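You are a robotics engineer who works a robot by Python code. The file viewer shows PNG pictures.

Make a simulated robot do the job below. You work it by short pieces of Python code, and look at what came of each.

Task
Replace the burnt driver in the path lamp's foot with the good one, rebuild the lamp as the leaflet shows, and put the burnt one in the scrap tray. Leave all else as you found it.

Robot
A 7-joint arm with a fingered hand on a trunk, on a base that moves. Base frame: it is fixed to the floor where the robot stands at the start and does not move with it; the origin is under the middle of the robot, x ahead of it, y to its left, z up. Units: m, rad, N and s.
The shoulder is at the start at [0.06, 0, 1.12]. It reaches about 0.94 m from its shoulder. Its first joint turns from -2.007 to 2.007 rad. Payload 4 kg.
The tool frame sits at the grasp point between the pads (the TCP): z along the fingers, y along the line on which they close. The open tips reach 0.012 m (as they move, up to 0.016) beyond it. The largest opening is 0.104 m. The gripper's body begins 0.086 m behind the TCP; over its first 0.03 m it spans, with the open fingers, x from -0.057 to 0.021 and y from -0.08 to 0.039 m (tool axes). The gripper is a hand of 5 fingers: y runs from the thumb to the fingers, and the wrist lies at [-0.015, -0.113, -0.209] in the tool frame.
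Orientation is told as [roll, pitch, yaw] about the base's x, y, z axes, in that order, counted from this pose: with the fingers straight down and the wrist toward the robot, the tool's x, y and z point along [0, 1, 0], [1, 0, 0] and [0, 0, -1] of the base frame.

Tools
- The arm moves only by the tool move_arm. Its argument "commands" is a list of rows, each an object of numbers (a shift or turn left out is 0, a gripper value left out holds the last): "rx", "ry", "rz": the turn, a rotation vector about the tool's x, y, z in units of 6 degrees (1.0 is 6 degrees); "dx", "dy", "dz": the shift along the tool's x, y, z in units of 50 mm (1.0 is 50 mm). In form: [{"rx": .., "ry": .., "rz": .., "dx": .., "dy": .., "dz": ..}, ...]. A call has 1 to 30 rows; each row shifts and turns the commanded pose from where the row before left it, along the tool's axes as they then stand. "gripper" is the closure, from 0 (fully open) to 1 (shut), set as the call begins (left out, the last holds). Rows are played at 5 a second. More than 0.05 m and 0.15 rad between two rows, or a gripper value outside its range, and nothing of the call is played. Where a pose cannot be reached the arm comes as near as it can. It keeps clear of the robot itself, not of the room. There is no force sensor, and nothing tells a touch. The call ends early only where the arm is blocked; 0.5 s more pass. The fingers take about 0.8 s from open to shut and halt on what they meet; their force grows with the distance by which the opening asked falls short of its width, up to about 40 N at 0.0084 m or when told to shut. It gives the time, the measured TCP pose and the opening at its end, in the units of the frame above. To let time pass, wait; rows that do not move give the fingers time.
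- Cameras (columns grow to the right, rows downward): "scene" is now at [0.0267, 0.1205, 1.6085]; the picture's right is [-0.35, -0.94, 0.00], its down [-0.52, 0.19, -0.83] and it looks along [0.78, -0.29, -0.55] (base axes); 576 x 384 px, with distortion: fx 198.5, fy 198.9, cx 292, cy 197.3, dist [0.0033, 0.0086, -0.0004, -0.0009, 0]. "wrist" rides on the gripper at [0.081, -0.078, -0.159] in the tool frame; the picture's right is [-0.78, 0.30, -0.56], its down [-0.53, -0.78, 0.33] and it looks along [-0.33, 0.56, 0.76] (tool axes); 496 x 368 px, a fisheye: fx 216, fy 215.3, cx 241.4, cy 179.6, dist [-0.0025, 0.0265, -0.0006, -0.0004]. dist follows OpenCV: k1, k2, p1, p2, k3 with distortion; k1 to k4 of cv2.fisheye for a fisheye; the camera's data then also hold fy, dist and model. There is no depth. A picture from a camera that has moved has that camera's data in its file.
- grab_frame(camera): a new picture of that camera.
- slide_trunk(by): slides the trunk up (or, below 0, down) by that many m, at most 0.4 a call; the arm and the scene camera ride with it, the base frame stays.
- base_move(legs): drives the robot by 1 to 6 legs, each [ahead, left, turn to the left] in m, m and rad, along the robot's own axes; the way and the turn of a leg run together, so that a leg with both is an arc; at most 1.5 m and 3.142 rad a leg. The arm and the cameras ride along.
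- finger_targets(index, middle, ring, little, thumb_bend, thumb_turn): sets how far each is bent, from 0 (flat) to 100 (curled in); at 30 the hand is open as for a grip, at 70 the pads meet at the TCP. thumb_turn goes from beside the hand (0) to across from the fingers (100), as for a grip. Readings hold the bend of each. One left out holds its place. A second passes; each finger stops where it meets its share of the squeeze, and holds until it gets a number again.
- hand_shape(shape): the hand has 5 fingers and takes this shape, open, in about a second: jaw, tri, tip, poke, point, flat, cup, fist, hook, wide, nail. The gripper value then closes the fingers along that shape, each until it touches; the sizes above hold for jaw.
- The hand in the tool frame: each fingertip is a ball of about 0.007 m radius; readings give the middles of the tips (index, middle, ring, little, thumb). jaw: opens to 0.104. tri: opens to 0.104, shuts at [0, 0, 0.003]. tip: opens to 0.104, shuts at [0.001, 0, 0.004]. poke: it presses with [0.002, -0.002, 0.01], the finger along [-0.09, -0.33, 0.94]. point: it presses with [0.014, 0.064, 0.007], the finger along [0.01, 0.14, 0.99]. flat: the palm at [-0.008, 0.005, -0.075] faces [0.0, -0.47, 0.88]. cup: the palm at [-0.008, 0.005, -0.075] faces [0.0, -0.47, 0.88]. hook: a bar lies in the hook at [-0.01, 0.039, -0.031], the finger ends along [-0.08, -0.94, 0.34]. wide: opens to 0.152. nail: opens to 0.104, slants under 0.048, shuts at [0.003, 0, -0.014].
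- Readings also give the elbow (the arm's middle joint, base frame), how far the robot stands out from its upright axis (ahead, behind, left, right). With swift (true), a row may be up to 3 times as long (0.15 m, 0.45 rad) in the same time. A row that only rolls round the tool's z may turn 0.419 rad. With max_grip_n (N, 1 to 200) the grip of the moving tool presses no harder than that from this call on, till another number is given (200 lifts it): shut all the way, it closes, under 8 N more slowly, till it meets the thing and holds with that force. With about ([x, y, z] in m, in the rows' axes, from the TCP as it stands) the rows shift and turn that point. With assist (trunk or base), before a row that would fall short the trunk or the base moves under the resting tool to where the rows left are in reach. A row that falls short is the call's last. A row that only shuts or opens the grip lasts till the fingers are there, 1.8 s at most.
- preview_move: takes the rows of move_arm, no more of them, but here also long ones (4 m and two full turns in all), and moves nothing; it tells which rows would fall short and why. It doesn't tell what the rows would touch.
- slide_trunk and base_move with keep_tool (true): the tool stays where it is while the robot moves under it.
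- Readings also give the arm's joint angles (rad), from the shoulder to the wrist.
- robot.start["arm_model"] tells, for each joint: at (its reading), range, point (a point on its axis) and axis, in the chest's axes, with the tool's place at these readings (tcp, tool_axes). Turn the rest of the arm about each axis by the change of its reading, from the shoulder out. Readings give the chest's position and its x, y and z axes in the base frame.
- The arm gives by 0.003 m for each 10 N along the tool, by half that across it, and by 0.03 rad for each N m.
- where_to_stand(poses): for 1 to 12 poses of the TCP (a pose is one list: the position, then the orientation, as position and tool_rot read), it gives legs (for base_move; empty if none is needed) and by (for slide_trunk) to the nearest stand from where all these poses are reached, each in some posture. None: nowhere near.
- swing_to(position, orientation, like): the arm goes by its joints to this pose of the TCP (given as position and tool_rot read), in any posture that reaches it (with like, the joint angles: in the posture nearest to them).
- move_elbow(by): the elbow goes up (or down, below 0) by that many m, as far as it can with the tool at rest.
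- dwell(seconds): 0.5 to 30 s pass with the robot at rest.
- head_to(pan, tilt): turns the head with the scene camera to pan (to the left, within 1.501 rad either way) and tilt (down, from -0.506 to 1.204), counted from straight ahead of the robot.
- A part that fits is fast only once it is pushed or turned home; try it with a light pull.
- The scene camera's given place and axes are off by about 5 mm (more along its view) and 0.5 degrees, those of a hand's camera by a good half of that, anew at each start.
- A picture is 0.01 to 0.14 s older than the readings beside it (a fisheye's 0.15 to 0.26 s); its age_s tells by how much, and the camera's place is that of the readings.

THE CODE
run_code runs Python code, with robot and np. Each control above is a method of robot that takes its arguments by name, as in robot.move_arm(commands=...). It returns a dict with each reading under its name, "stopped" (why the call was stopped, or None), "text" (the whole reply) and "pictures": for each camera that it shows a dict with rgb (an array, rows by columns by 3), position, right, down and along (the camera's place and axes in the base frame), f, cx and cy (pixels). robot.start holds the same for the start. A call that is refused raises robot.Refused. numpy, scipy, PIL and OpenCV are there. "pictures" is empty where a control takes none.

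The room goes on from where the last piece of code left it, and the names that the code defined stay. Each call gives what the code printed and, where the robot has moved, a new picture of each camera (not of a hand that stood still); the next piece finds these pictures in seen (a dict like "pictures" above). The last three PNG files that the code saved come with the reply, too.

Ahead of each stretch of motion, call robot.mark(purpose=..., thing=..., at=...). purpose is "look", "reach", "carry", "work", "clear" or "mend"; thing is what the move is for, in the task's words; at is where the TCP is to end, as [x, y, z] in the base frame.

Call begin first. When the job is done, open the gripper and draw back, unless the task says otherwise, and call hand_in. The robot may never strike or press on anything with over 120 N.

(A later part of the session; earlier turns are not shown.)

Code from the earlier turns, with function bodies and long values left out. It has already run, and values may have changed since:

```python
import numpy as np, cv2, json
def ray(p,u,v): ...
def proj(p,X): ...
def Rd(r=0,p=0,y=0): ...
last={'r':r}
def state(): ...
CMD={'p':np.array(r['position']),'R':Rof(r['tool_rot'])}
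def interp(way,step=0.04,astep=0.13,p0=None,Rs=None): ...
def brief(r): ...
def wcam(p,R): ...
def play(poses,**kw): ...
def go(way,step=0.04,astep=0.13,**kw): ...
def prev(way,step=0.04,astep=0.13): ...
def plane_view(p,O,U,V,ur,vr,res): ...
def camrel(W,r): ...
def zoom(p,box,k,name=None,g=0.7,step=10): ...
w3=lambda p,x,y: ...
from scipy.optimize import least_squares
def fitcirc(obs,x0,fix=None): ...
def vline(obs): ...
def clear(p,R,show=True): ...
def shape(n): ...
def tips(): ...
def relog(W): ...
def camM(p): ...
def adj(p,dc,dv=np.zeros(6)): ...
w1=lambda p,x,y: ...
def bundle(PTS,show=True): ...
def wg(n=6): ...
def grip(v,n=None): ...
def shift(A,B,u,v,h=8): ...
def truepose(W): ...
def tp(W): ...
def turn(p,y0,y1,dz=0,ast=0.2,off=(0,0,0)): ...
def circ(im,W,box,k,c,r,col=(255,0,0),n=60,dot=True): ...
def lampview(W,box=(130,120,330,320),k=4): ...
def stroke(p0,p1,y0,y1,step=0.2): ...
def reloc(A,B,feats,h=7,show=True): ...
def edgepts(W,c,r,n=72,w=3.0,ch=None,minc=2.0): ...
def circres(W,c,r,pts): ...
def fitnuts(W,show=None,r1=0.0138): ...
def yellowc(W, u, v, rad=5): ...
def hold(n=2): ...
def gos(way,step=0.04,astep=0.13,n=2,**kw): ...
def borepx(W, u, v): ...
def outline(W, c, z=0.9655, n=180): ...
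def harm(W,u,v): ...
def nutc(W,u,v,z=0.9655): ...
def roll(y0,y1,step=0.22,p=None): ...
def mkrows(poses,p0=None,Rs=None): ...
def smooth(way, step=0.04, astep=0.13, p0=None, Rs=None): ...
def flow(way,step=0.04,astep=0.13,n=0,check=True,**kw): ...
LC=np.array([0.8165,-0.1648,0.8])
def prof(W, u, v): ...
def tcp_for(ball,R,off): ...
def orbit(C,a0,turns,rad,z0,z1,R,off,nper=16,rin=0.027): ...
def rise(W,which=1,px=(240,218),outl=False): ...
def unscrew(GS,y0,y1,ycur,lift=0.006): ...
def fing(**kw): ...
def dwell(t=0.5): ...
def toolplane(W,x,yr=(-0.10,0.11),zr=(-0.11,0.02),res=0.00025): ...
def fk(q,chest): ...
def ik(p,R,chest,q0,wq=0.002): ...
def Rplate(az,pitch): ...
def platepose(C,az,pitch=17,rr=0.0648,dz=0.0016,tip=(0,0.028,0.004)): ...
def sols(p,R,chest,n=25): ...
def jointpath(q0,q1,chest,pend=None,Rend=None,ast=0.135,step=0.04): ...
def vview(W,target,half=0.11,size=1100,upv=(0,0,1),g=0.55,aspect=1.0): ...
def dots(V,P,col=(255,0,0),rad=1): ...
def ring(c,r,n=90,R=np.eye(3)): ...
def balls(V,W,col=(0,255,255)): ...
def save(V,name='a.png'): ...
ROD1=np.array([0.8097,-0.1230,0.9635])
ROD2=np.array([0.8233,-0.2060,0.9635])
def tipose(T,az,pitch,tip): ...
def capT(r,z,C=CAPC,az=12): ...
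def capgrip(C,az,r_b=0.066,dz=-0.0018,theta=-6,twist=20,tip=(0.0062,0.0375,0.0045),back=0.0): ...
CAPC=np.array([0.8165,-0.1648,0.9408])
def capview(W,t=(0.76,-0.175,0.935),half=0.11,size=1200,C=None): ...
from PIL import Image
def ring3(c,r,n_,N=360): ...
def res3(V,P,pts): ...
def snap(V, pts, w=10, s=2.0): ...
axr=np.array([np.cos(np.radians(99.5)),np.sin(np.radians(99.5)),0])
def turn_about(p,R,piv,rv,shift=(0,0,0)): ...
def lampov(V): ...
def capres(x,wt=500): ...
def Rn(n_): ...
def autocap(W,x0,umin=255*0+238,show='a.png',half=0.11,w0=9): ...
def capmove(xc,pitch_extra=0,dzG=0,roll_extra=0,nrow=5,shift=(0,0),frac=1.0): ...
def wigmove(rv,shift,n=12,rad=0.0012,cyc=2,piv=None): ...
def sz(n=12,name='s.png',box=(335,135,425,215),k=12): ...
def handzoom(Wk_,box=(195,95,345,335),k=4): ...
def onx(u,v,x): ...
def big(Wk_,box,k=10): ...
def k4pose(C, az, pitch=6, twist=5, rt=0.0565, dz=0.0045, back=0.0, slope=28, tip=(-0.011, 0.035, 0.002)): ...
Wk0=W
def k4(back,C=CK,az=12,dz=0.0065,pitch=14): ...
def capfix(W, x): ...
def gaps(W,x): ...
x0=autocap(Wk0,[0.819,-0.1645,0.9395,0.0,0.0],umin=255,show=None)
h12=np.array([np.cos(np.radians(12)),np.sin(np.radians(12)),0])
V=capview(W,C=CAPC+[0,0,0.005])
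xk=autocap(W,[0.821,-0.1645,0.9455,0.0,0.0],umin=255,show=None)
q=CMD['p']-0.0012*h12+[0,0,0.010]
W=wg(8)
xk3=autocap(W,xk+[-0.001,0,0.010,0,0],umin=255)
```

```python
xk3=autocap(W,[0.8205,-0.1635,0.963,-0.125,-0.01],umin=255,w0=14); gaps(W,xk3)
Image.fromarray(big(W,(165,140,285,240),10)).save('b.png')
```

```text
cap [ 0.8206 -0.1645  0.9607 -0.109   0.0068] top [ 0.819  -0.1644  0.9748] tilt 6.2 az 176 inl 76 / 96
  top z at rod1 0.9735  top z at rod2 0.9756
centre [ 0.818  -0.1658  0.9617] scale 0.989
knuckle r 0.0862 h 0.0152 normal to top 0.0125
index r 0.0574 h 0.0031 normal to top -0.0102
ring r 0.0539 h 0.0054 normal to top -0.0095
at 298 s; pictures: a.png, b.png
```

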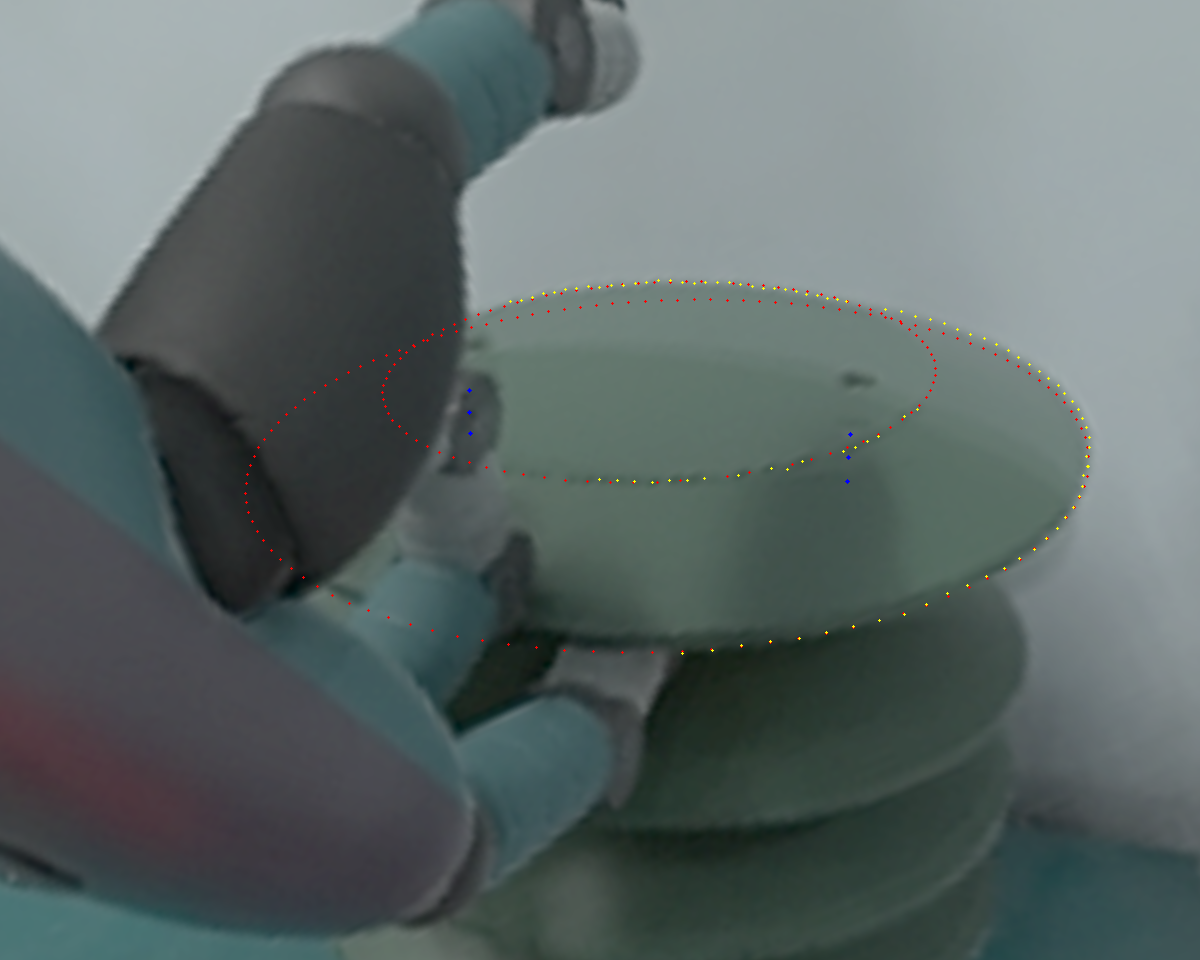

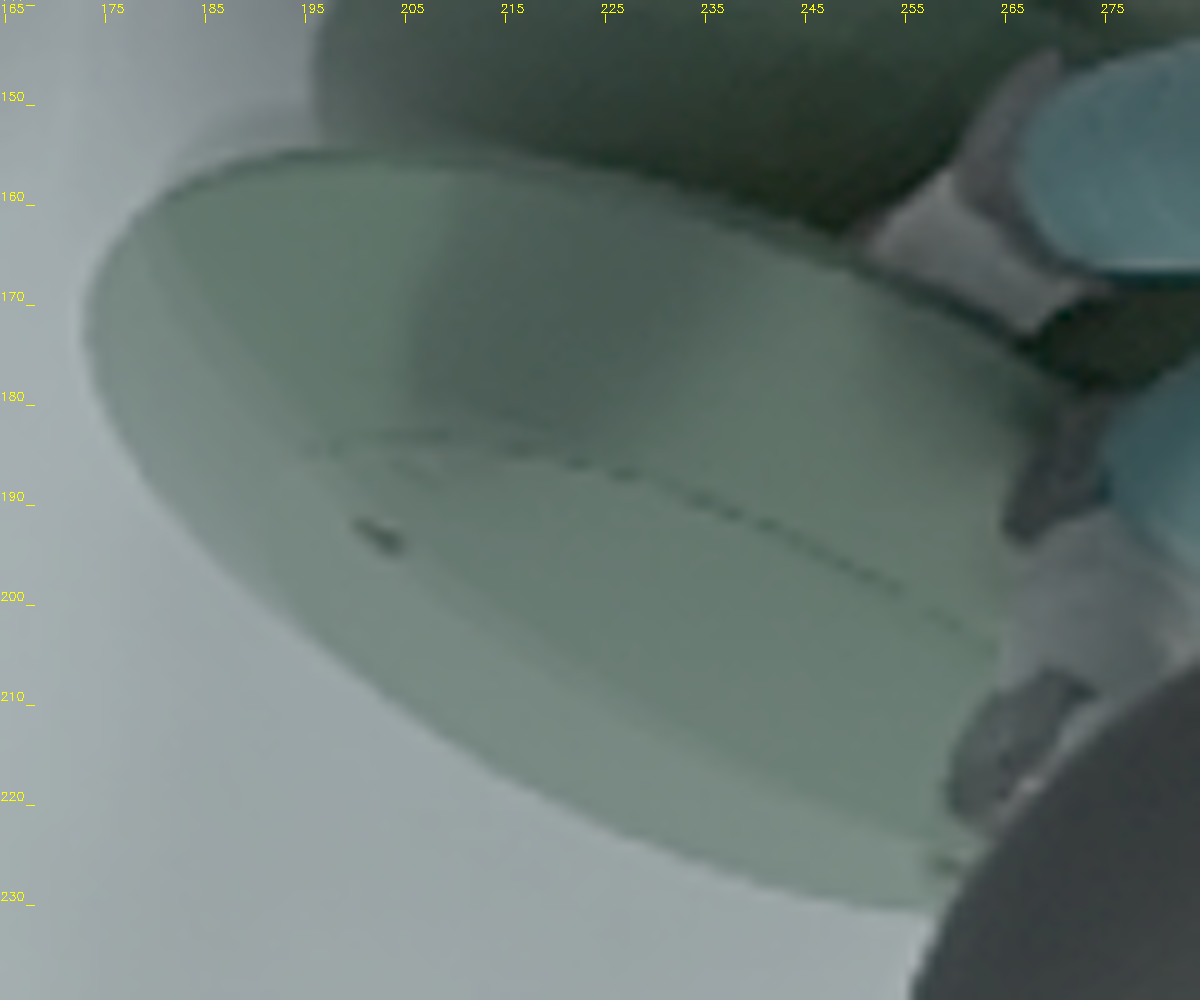

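```python
W=wg(10); Wk3=W
xk3=autocap(W,xk3,umin=255); gaps(W,xk3)
Image.fromarray(big(W,(165,140,285,240),10)).save('b.png')
def captool(W,x,fix=True):
    c,k=capfix(W,x) if fix else (np.array(W['position'])+(np.array(x[:3])-W['position'])*0.987,0.987); n_=np.array([x[3],x[4],1]); n_/=np.linalg.norm(n_); p,R=truepose(W)
    ct,nt=R.T@(c-p),R.T@n_; print('cap in tool',ct.round(4),nt.round(4)); return ct,nt
ct3,nt3=captool(W,xk3,False)
```

```text
cap [ 0.8213 -0.1643  0.9605 -0.1107  0.006 ] top [ 0.8197 -0.1642  0.9746] tilt 6.3 az 177 inl 79 / 101
  top z at rod1 0.9733  top z at rod2 0.9753
centre [ 0.8181 -0.1659  0.9617] scale 0.986
knuckle r 0.0863 h 0.0154 normal to top 0.0128
index r 0.0574 h 0.0032 normal to top -0.01
ring r 0.054 h 0.0055 normal to top -0.0093
cap in tool [-0.0159  0.0459  0.0538] [-0.0104 -0.9966  0.0807]
at 298 s; pictures: a.png, b.png
```

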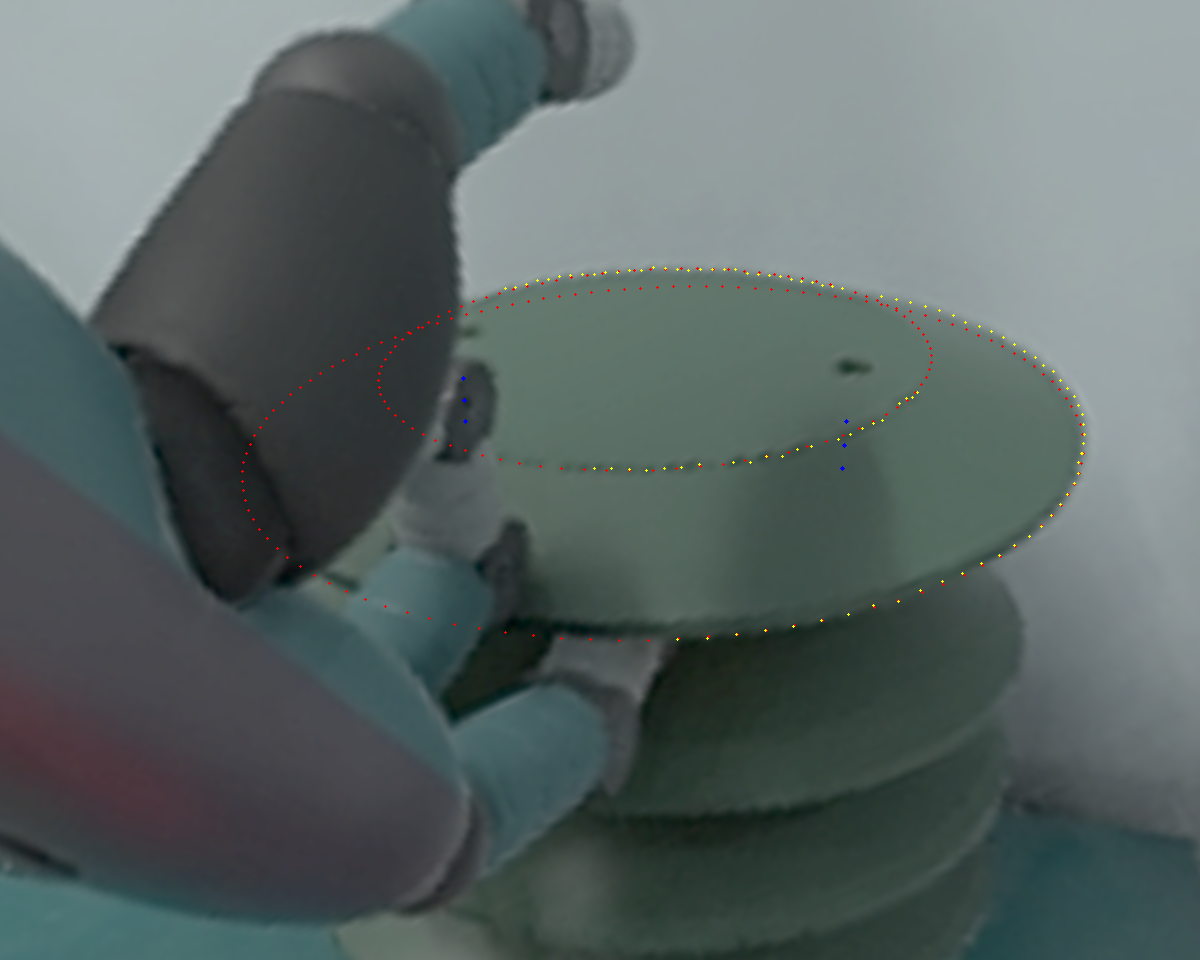

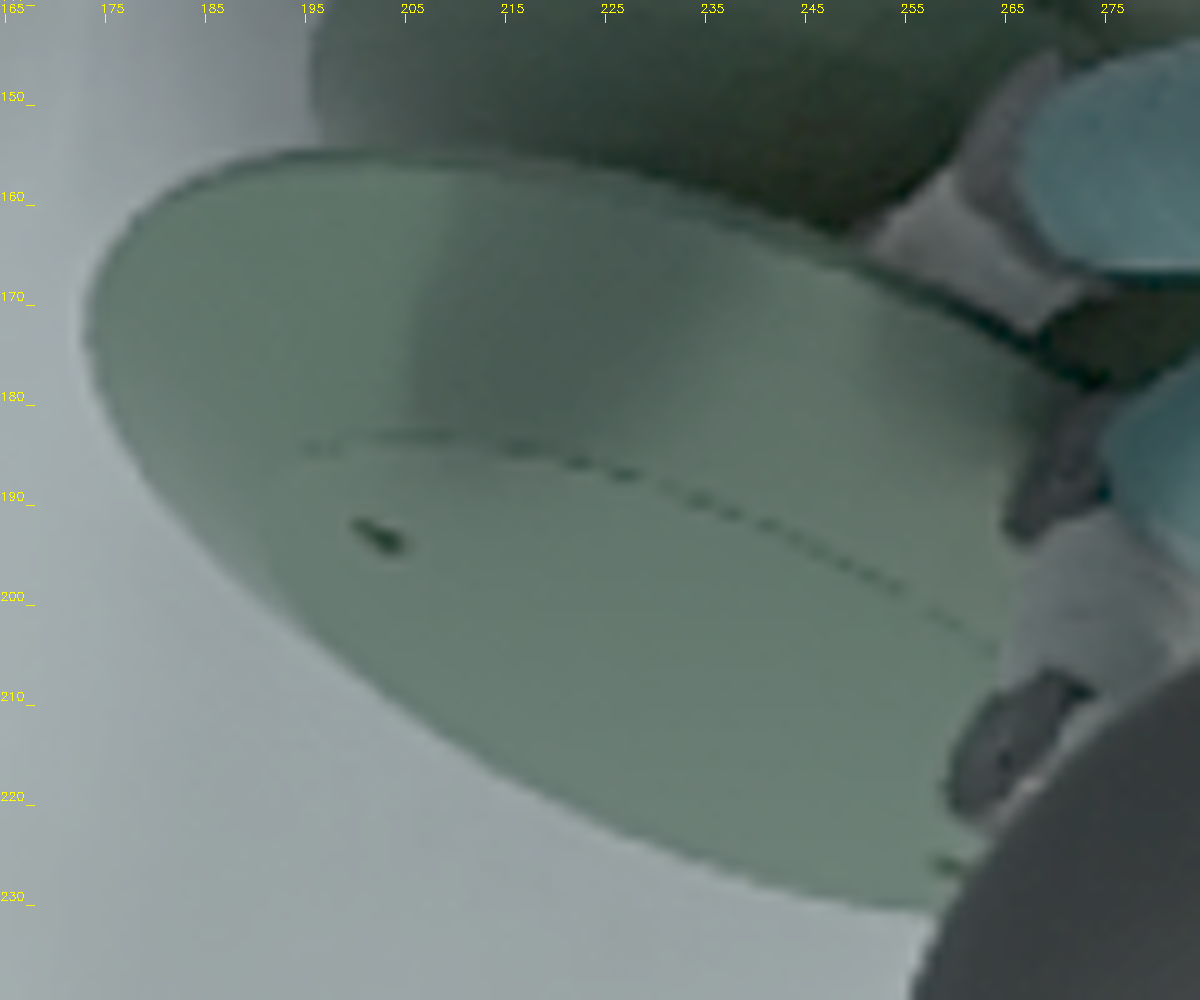

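```python
piv=np.array([LC[0],LC[1],0.964]); p,R=CMD['p'],CMD['R']
ps=[turn_about(p,R,piv,np.radians(6)*axr*f,(0,0,0.016*f)) for f in np.linspace(0,1,7)[1:]]
print(robot.preview_move(commands=mkrows(ps))['text'])
robot.mark(purpose='carry',thing='lamp cap',at=ps[-1][0].tolist())
play(ps+[ps[-1]]*4)
W=wg(2); W=wg(8); tp(W); tips(); Wk4=W
xk4=autocap(W,[0.821,-0.1643,0.9765,-0.01,0.0],umin=255,w0=14); ct4,nt4=captool(W,xk4,False)
Image.fromarray(big(W,(165,140,285,240),10)).save('b.png'); S=sz(k=8)
```

```text
every row is in reach
fingertips at the last pose, as now bent (base frame): [[0.768, -0.191, 0.98], [0.716, -0.182, 1.021], [0.765, -0.156, 0.98], [0.698, -0.156, 1.025], [0.762, -0.185, 1.059]]
t 300.6 pos [0.7623, -0.1848, 1.018] rpy [171.7  84.8  -3.3] open 0.0629 stopped None
   q [0.152, 0.609, -0.227, 1.988, 2.354, 0.616, 0.559] elbow [0.3796, -0.0926, 1.4079] bend [48.0, 91.0, 48.0, 96.0, 43.0, 100.0]
   err mm [ 0.2  0.9 -0.4] deg [-0.27 -0.15 -0.04]
true [ 0.7641 -0.187   1.0194] [172.17  84.58  -2.89] minus cmd [ 2.  -1.3  1. ]
tips [[0.0047, 0.0371, 0.0007], [-0.0091, -0.0121, -0.0422], [-0.0283, 0.0364, 0.0004], [-0.0339, -0.0127, -0.0604], [-0.0006, -0.0411, 0.003]] open 0.0629
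cap [ 0.8333 -0.1627  0.9719 -0.0158 -0.0053] top [ 0.8331 -0.1628  0.9861] tilt 1.0 az -161 inl 33 / 97
  top z at rod1 0.9859  top z at rod2 0.9857
cap in tool [-0.0176  0.052   0.0634] [ 0.0168 -0.9968  0.0775]
at 301 s; pictures: scene, wrist, a.png, b.png, s.png
```

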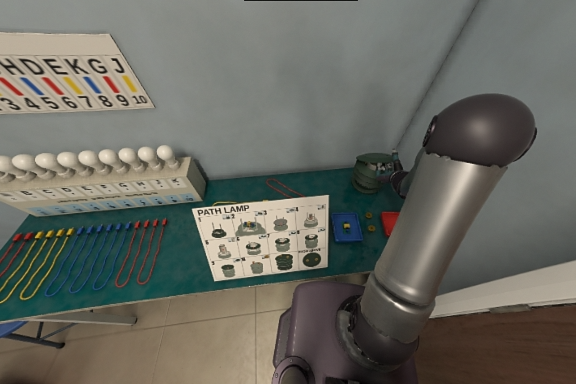

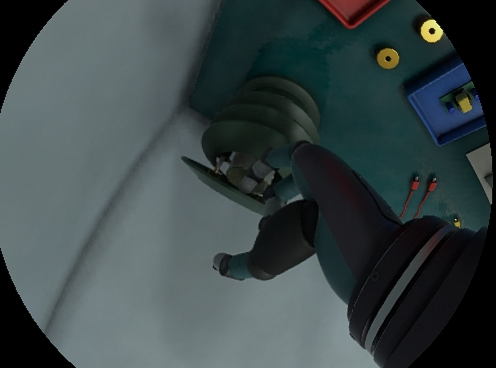

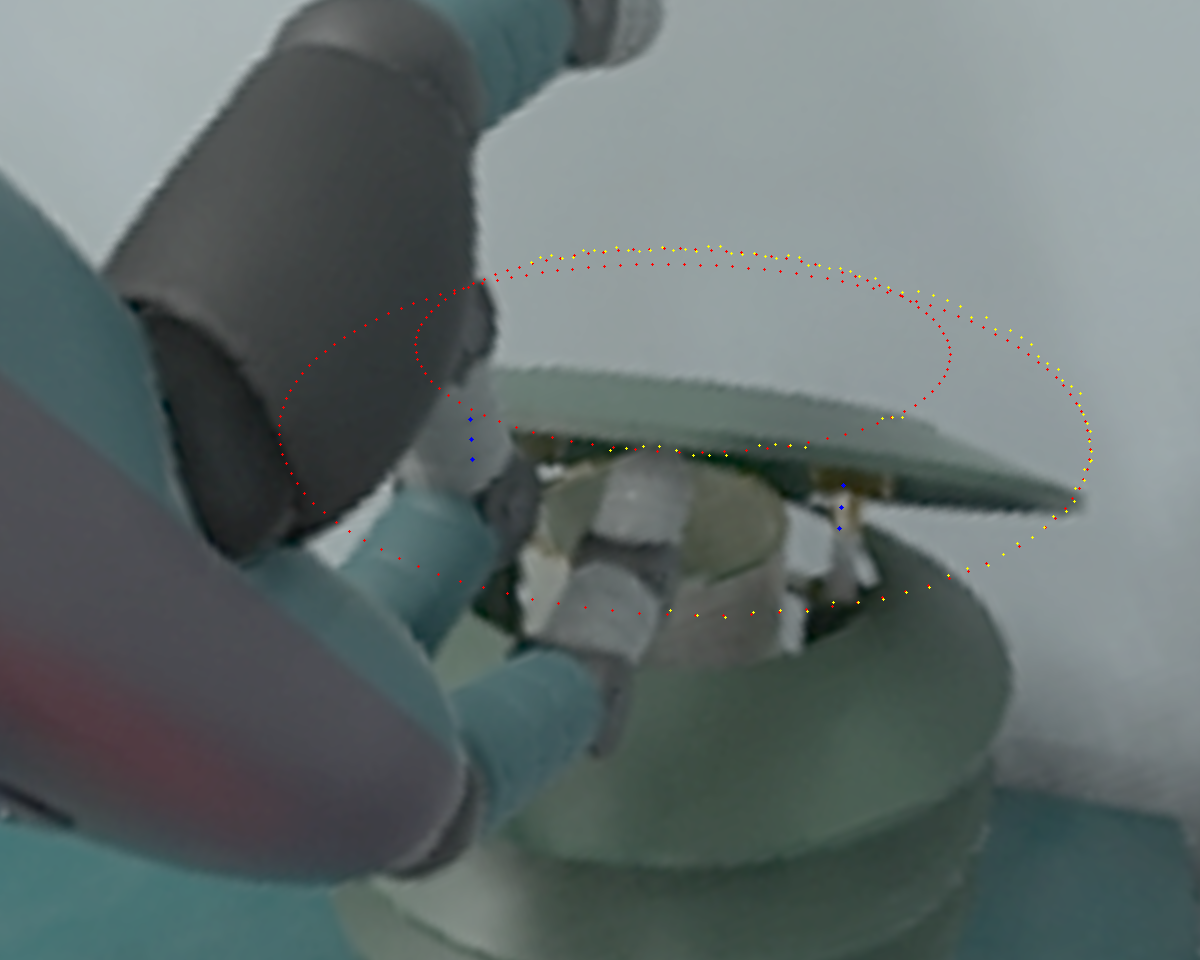

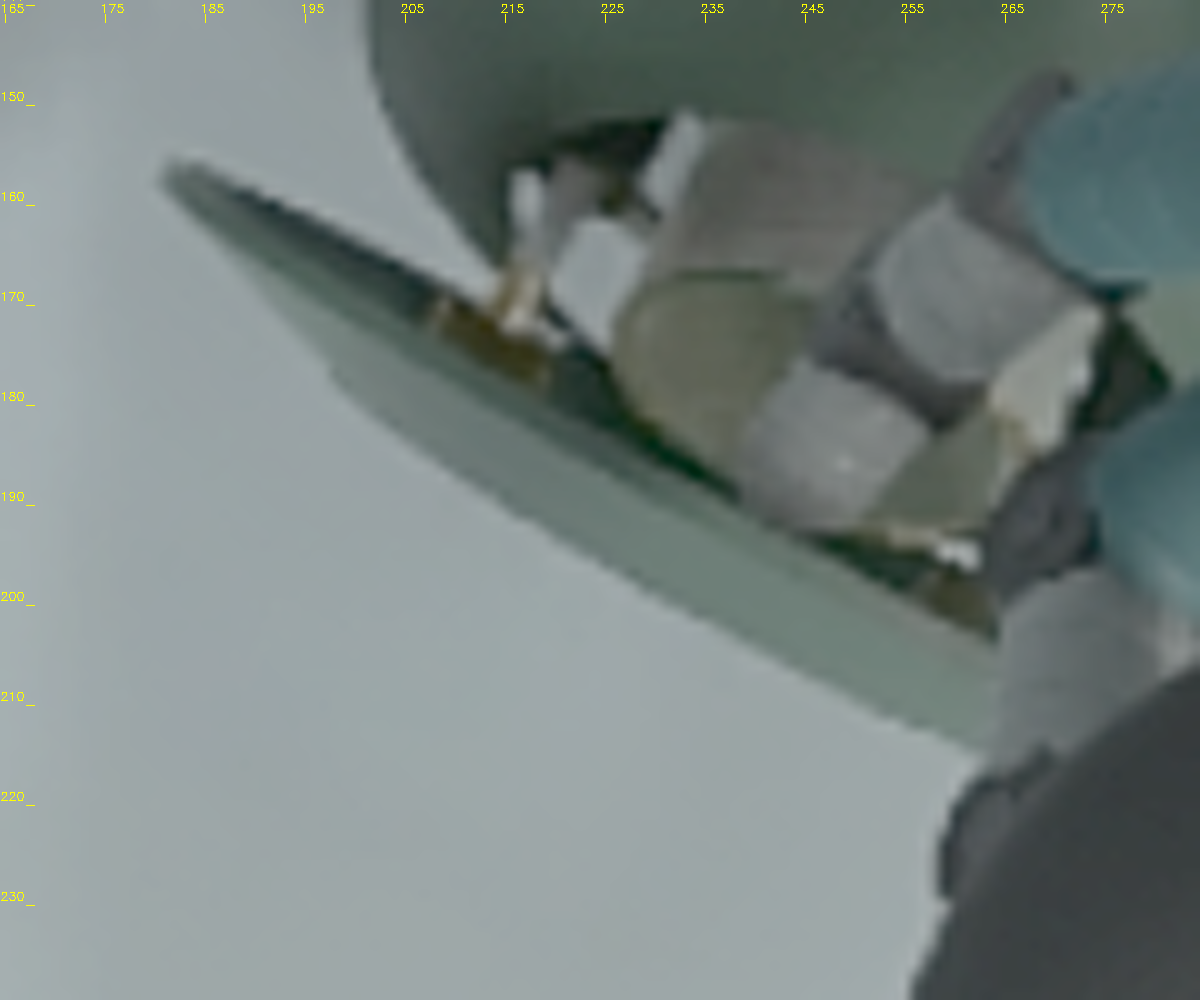

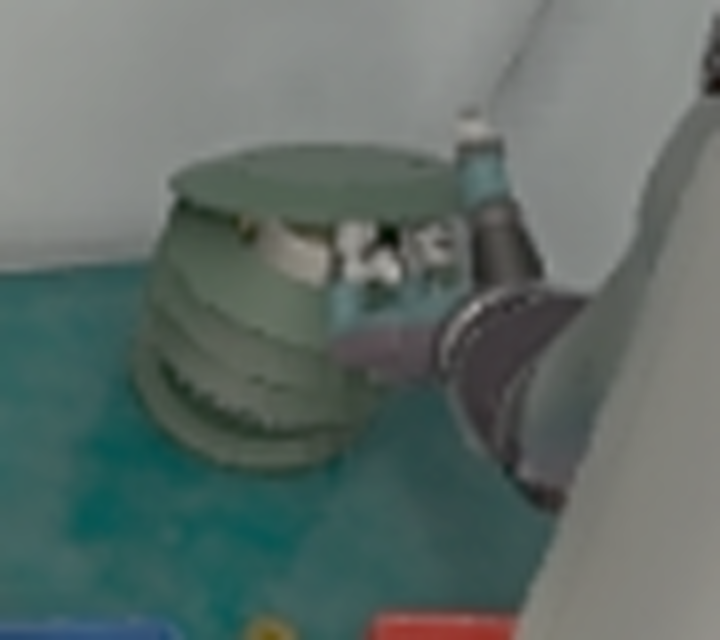

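```python
W=wg(25); Wk4=W
V0=vview(W,(0.80,-0.17,0.965),0.095,1400,aspect=0.55,g=0.45); save(V0,'a.png')
V1=vview(W,(ROD2[0],ROD2[1],0.962),0.03,700,aspect=1.0,g=0.45); V2=vview(W,(ROD1[0],ROD1[1],0.962),0.03,700,aspect=1.0,g=0.45)
for V_,Rr in ((V1,ROD2),(V2,ROD1)): dots(V_,[[Rr[0],Rr[1],z] for z in (0.94,0.945,0.95,0.955,0.96,0.965)],(0,0,255),2)
save([V2,V1],'b.png'); S=sz(25,k=14,box=(345,135,415,200)); print(S['position'])
```

```text
[0.1378 0.104  1.5777]
at 301 s; pictures: a.png, b.png, s.png
```

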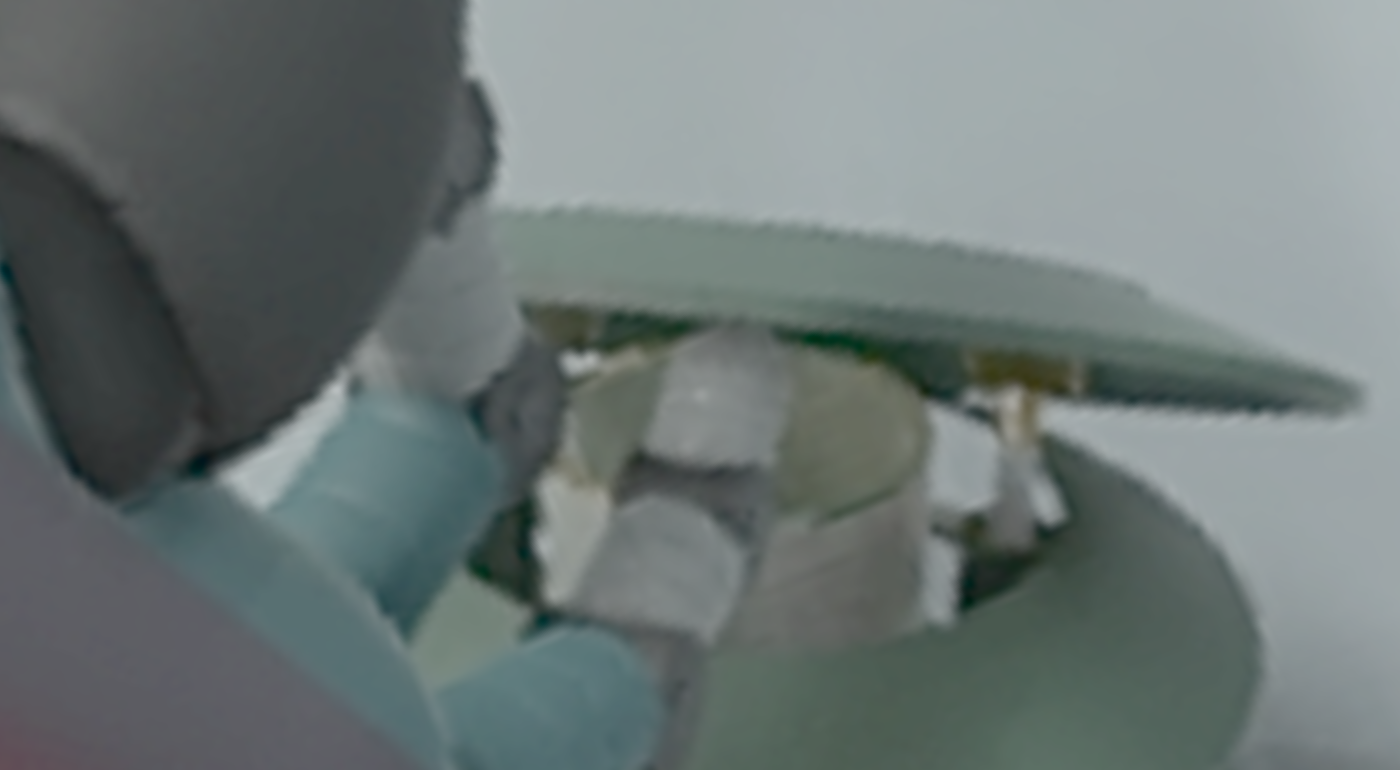

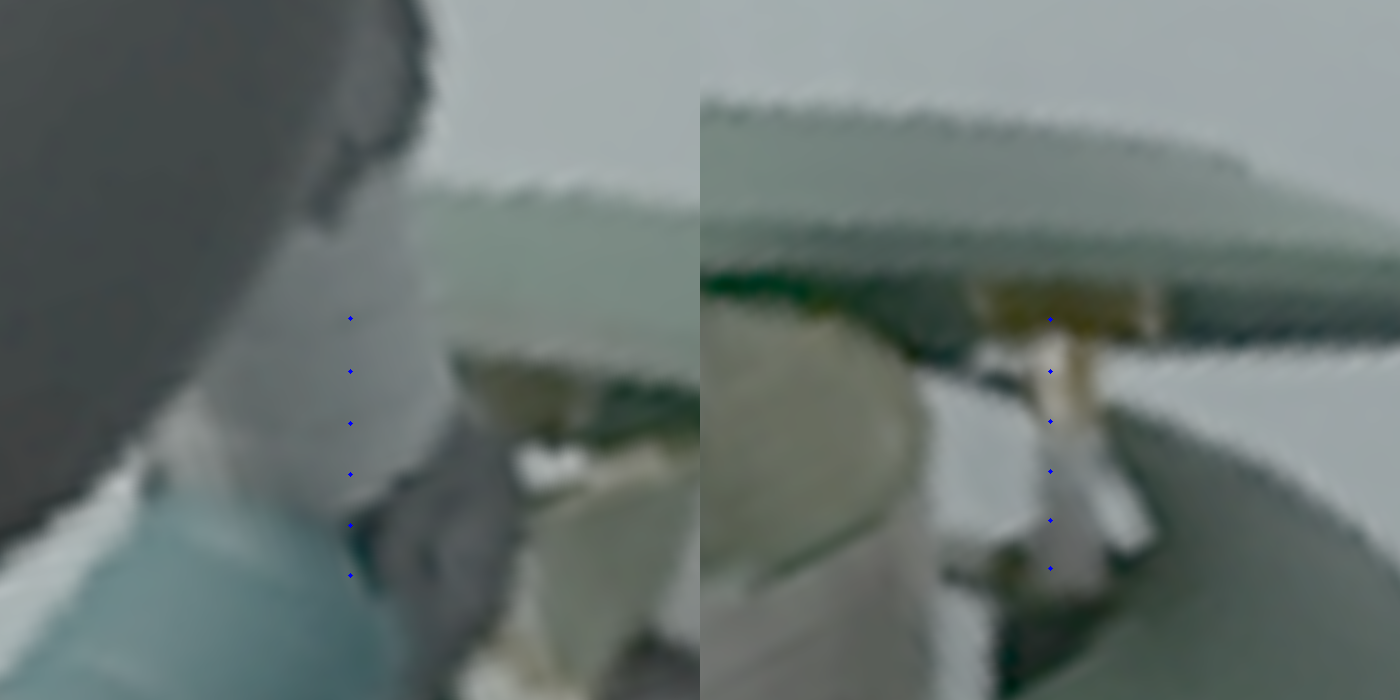

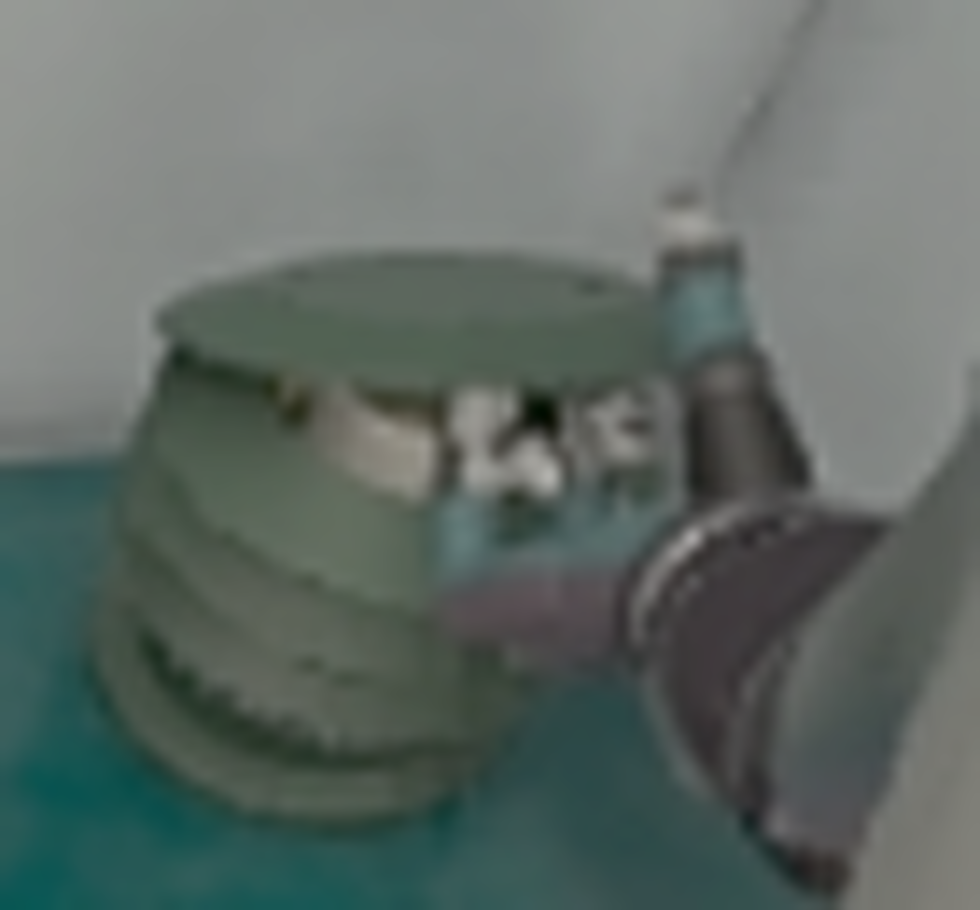

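```python
RC,RT=0.0848,0.0557
rimW=np.array([(530,305),(660,316),(830,331),(1000,351),(1150,371),(1300,392),(1362,402),(1300,413),(1200,411),(1110,402)],float)
topW=np.array([(520,208),(640,207),(800,225),(950,248),(1100,280),(1145,293)],float)
def s2px(P,box=(345,135),k=14): return np.array(P,float)/k+np.array(box)-0.5
Sref=S
# scene offset from the lamp's own rims
lr=s2px([(112,560),(160,690),(260,735),(350,752)]); 
im=cv2.resize((255*(S['rgb'][135:200,345:415]/255.)**0.6).astype(np.uint8),None,fx=14,fy=14,interpolation=cv2.INTER_CUBIC)
def sdots(im,S,P,col=(255,0,0),box=(345,135),k=14,off=(0,0)):
    for u,v in proj(S,P): cv2.circle(im,(int((u+off[0]+0.5-box[0])*k),int((v+off[1]+0.5-box[1])*k)),2,col,-1)
def nrm(x): n_=np.array([x[3],x[4],1.]); return n_/np.linalg.norm(n_)
def f(x):
    n_=nrm(x); return np.r_[res3(V0,ring3(x[:3],RC,n_,720),rimW),res3(V0,ring3(x[:3]+0.014*n_,RT,n_,720),topW)]
best=None
for nx in (0.3,0.4,0.5):
    so=least_squares(f,[0.825,-0.166,0.965,nx,0.05],x_scale=[.001,.001,.001,.01,.01]); print(so.x.round(4),np.sqrt(np.mean(so.fun**2)).round(2))
    if best is None or so.cost<best.cost: best=so
x=best.x; n_=nrm(x); print('tilt',np.degrees(np.arccos(n_[2])),np.degrees(np.arctan2(n_[1],n_[0])),best.fun.round(1))
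Va=dict(V0); Va['rgb']=V0['rgb'].copy(); dots(Va,ring3(x[:3],RC,n_,180)); dots(Va,ring3(x[:3]+0.014*n_,RT,n_,120)); lampov(Va); balls(Va,W); dots(Va,ring([LC[0],LC[1],0.9375],0.0525),(255,0,255)); save(Va,'a.png')
for r_,z_ in [(0.08,0.9185),(0.08,0.8905),(0.08,0.863),(0.0725,0.80)]: sdots(im,S,ring([LC[0],LC[1],z_],r_,90),(255,255,0))
sdots(im,S,ring3(x[:3],RC,n_,90)); sdots(im,S,ring3(x[:3]+0.014*n_,RT,n_,60)); sdots(im,S,[[Rr[0],Rr[1],z] for z in (0.94,0.95,0.965) for Rr in (ROD1,ROD2)],(0,0,255)); Image.fromarray(im).save('s.png')
xt=x.copy()
```

```text
[ 0.8228 -0.1894  0.9647  0.4668  0.1188] 3.27
[ 0.8315 -0.1824  0.9602  0.4723  0.1051] 4.78
[ 0.8173 -0.1847  0.9685  0.4769  0.0888] 8.06
tilt 25.717994156015006 14.274152809692456 [ 3.9  1.5 -2.3 -2.5 -1.2 -0.2  1.1  5.8 -2.4 -3.2 -0.8  4.7  1.8 -4.8
 -3.1  5.6]
at 301 s; pictures: a.png, s.png
```

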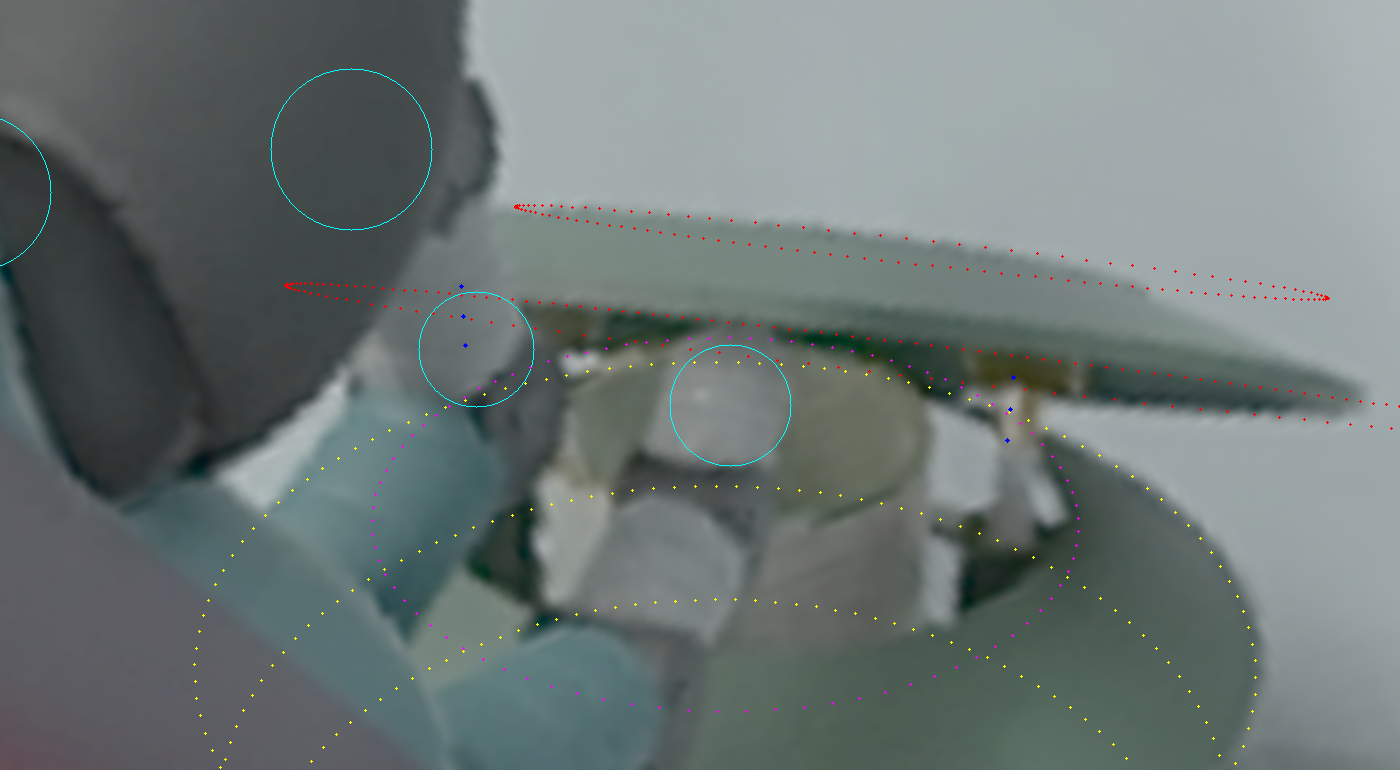

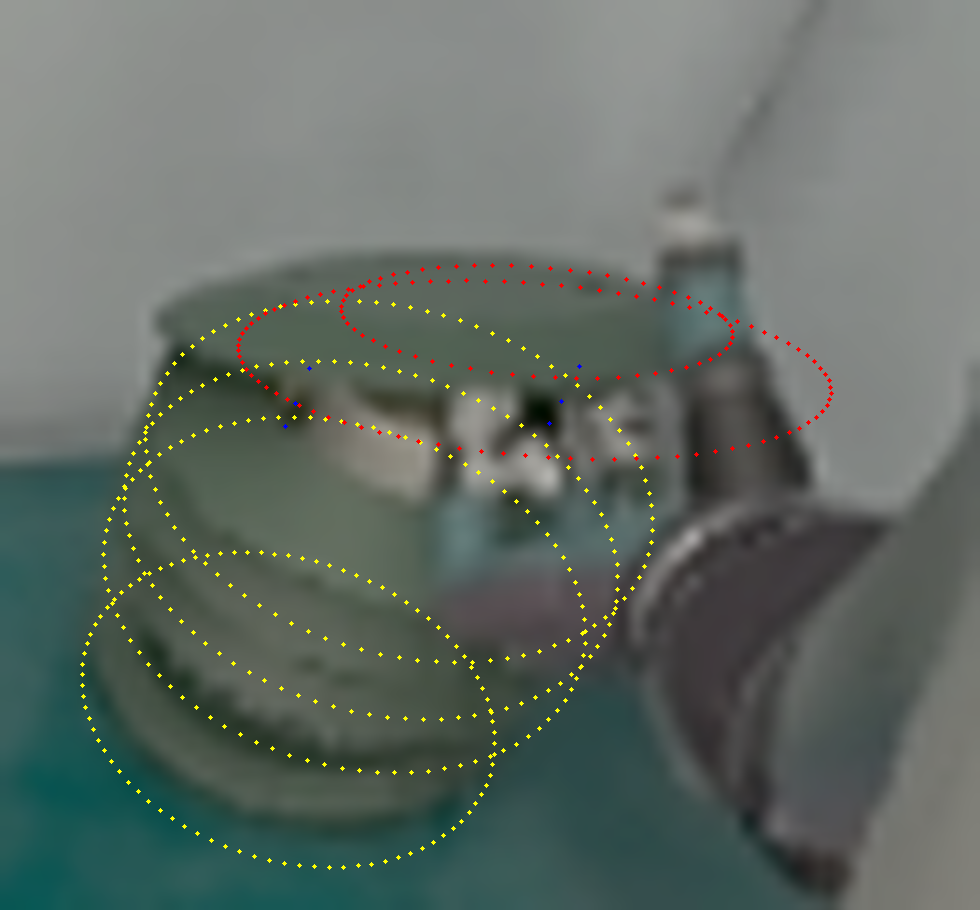

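```python
Ss=dict(S); soff=np.array([0.6,-2.6]); Ss['cx']=S['cx']+soff[0]; Ss['cy']=S['cy']+soff[1]
rimS=s2px([(158,322),(190,346),(230,364),(330,385),(430,393),(560,390),(640,378),(200,297)]); topS=s2px([(300,266),(360,256),(430,252),(500,255),(560,266)])
def f(x):
    n_=nrm(x); A=ring3(x[:3],RC,n_,720); B_=ring3(x[:3]+0.014*n_,RT,n_,720)
    return np.r_[res3(V0,A,rimW)/3,res3(V0,B_,topW[:-1])/3,(proj(V0,A)[:,0].max()-1363)/2,(proj(V0,B_)[:,0].max()-1150)/5,res3(Ss,A,rimS)*2,res3(Ss,B_,topS)*2,(proj(Ss,A)[:,0].min()-rimS[0,0])*3]
for x0 in ([0.832,-0.163,0.962,0.47,0.1],[0.825,-0.166,0.965,0.45,0.08]):
    so=least_squares(f,x0,x_scale=[.001,.001,.001,.01,.01]); print(so.x.round(4),np.sqrt(np.mean(so.fun**2)).round(2))
x=so.x; xt=x.copy(); n_=nrm(x); print('tilt',np.degrees(np.arccos(n_[2])),np.degrees(np.arctan2(n_[1],n_[0])),so.fun.round(1))
def onplane(V,u,v,c,n_):
    o,d=ray(V,u,v); return o+d*((c-o)@n_)/(d@n_)
h2=onplane(Ss,*s2px([(588,288)])[0],x[:3]+0.014*n_,n_); print('hole2 top',h2.round(4),'from centre',(h2-x[:3]-0.014*n_).round(4))
# yaw from the two bushes' columns
e1=np.cross(n_,[1,0,0.]); e1/=np.linalg.norm(e1); e2=np.cross(e1,n_)
for psi in (-10,-5,0,5,10,15):
    d=e1*np.cos(np.radians(psi))-e2*np.sin(np.radians(psi)); b=[x[:3]+sg*0.042*d+0.0*n_ for sg in (1,-1)]
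    print(psi,proj(V0,b).round(0).tolist(),np.round(b,4).tolist())
Va=dict(V0); Va['rgb']=V0['rgb'].copy(); dots(Va,ring3(x[:3],RC,n_,180)); dots(Va,ring3(x[:3]+0.014*n_,RT,n_,120)); balls(Va,W); dots(Va,ring([LC[0],LC[1],0.943],0.049),(255,0,255)); dots(Va,ring([LC[0],LC[1],0.953],0.029),(0,255,0)); save(Va,'a.png')
im=cv2.resize((255*(S['rgb'][135:200,345:415]/255.)**0.6).astype(np.uint8),None,fx=14,fy=14,interpolation=cv2.INTER_CUBIC)
for r_,z_ in [(0.08,0.9185),(0.0725,0.80)]: sdots(im,Ss,ring([LC[0],LC[1],z_],r_,90),(255,255,0))
sdots(im,Ss,ring3(x[:3],RC,n_,90)); sdots(im,Ss,ring3(x[:3]+0.014*n_,RT,n_,60)); sdots(im,Ss,[[Rr[0],Rr[1],z] for z in (0.943,0.954,0.965) for Rr in (ROD1,ROD2)],(0,0,255)); Image.fromarray(im).save('s.png')
p,R=truepose(W)
for nm,f_ in (('knuckle',(-0.011,0.0234,-0.031)),('mid dip',(-0.011,-0.003,-0.026)),('index',last['r']['fingertips'][0]),('ring',last['r']['fingertips'][2])):
    X=p+R@np.array(f_); d=X-x[:3]; hz=d@n_; print(nm,X.round(4),'r',np.linalg.norm(d-hz*n_).round(4),'h',hz.round(4))
```

```text
[ 0.8225 -0.1663  0.9622  0.4683  0.1144] 2.36
[ 0.8225 -0.1663  0.9622  0.4683  0.1144] 2.36
tilt 25.735680709889177 13.723018997852657 [ 2.7  1.4 -0.3 -0.9 -1.1 -1.7 -2.7 -0.7 -2.8 -2.8 -2.4  1.2  1.4  0.1
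 -0.5 -0.2  0.9 -2.1 -0.3  0.5  2.   3.2  4.3  5.   2.5  2.7  3.4  3.3
  3.1  3.2  2.8]
hole2 top [ 0.8243 -0.2002  0.9808] from centre [-0.0041 -0.0354  0.006 ]
-10 [[549.0, 305.0], [1002.0, 368.0]] [[0.8291, -0.1255, 0.9544], [0.8159, -0.207, 0.9699]]
-5 [[534.0, 303.0], [1015.0, 369.0]] [[0.8258, -0.1249, 0.9559], [0.8192, -0.2077, 0.9685]]
0 [[520.0, 302.0], [1026.0, 370.0]] [[0.8225, -0.1245, 0.9574], [0.8225, -0.208, 0.967]]
5 [[507.0, 301.0], [1033.0, 370.0]] [[0.8192, -0.1245, 0.959], [0.8258, -0.208, 0.9654]]
10 [[496.0, 300.0], [1039.0, 370.0]] [[0.8159, -0.1248, 0.9605], [0.8291, -0.2077, 0.9638]]
15 [[486.0, 300.0], [1042.0, 370.0]] [[0.8126, -0.1254, 0.9621], [0.8323, -0.2071, 0.9622]]
knuckle [ 0.7346 -0.1789  0.9931] r 0.0934 h -0.0105
mid dip [ 0.737  -0.1783  1.0199] r 0.1027 h 0.0147
index [ 0.7687 -0.1918  0.9826] r 0.0626 h -0.0069
ring [ 0.7655 -0.159   0.9829] r 0.0609 h -0.0046
at 301 s; pictures: a.png, s.png
```

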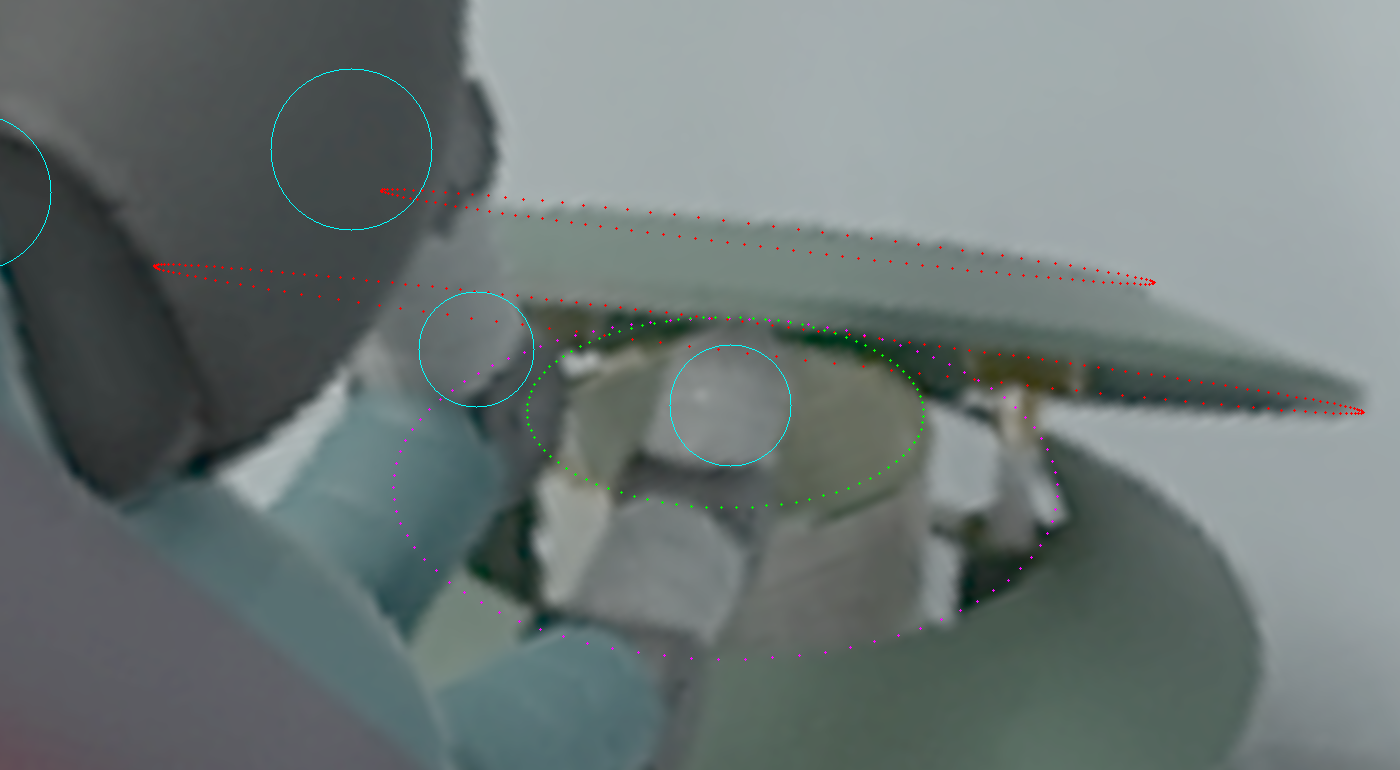

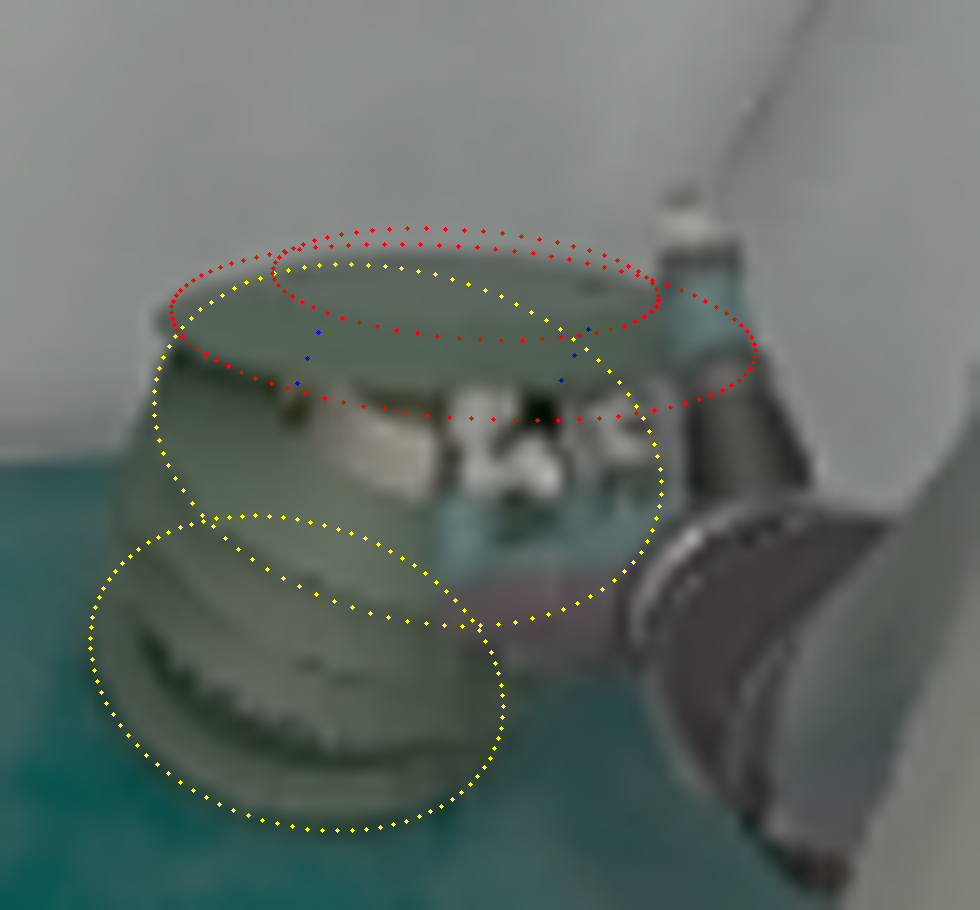

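```python
acc=np.mean([robot.grab_frame(camera='scene')['pictures']['scene']['rgb'].astype(float) for _ in range(30)],0)
c_=acc[145:185,350:405]; g=cv2.resize(c_,None,fx=22,fy=22,interpolation=cv2.INTER_LANCZOS4); g=g+1.0*(g-cv2.GaussianBlur(g,(0,0),22))
lo,hi=15,110; Image.fromarray(np.clip((g-lo)/(hi-lo)*255,0,255).astype(np.uint8)).save('s.png')
print(c_.min(),c_.max(),W['position'])
V1=vview(W,(0.83,-0.205,0.962),0.055,1300,aspect=0.5,g=1.0); g=V1['rgb'].astype(float); Image.fromarray(np.clip((g-5)*3.0,0,255).astype(np.uint8)).save('a.png')
```

```text
0.0 124.56666666666666 [ 0.60677407 -0.27989574  1.08340309]
at 301 s; pictures: s.png, a.png
```

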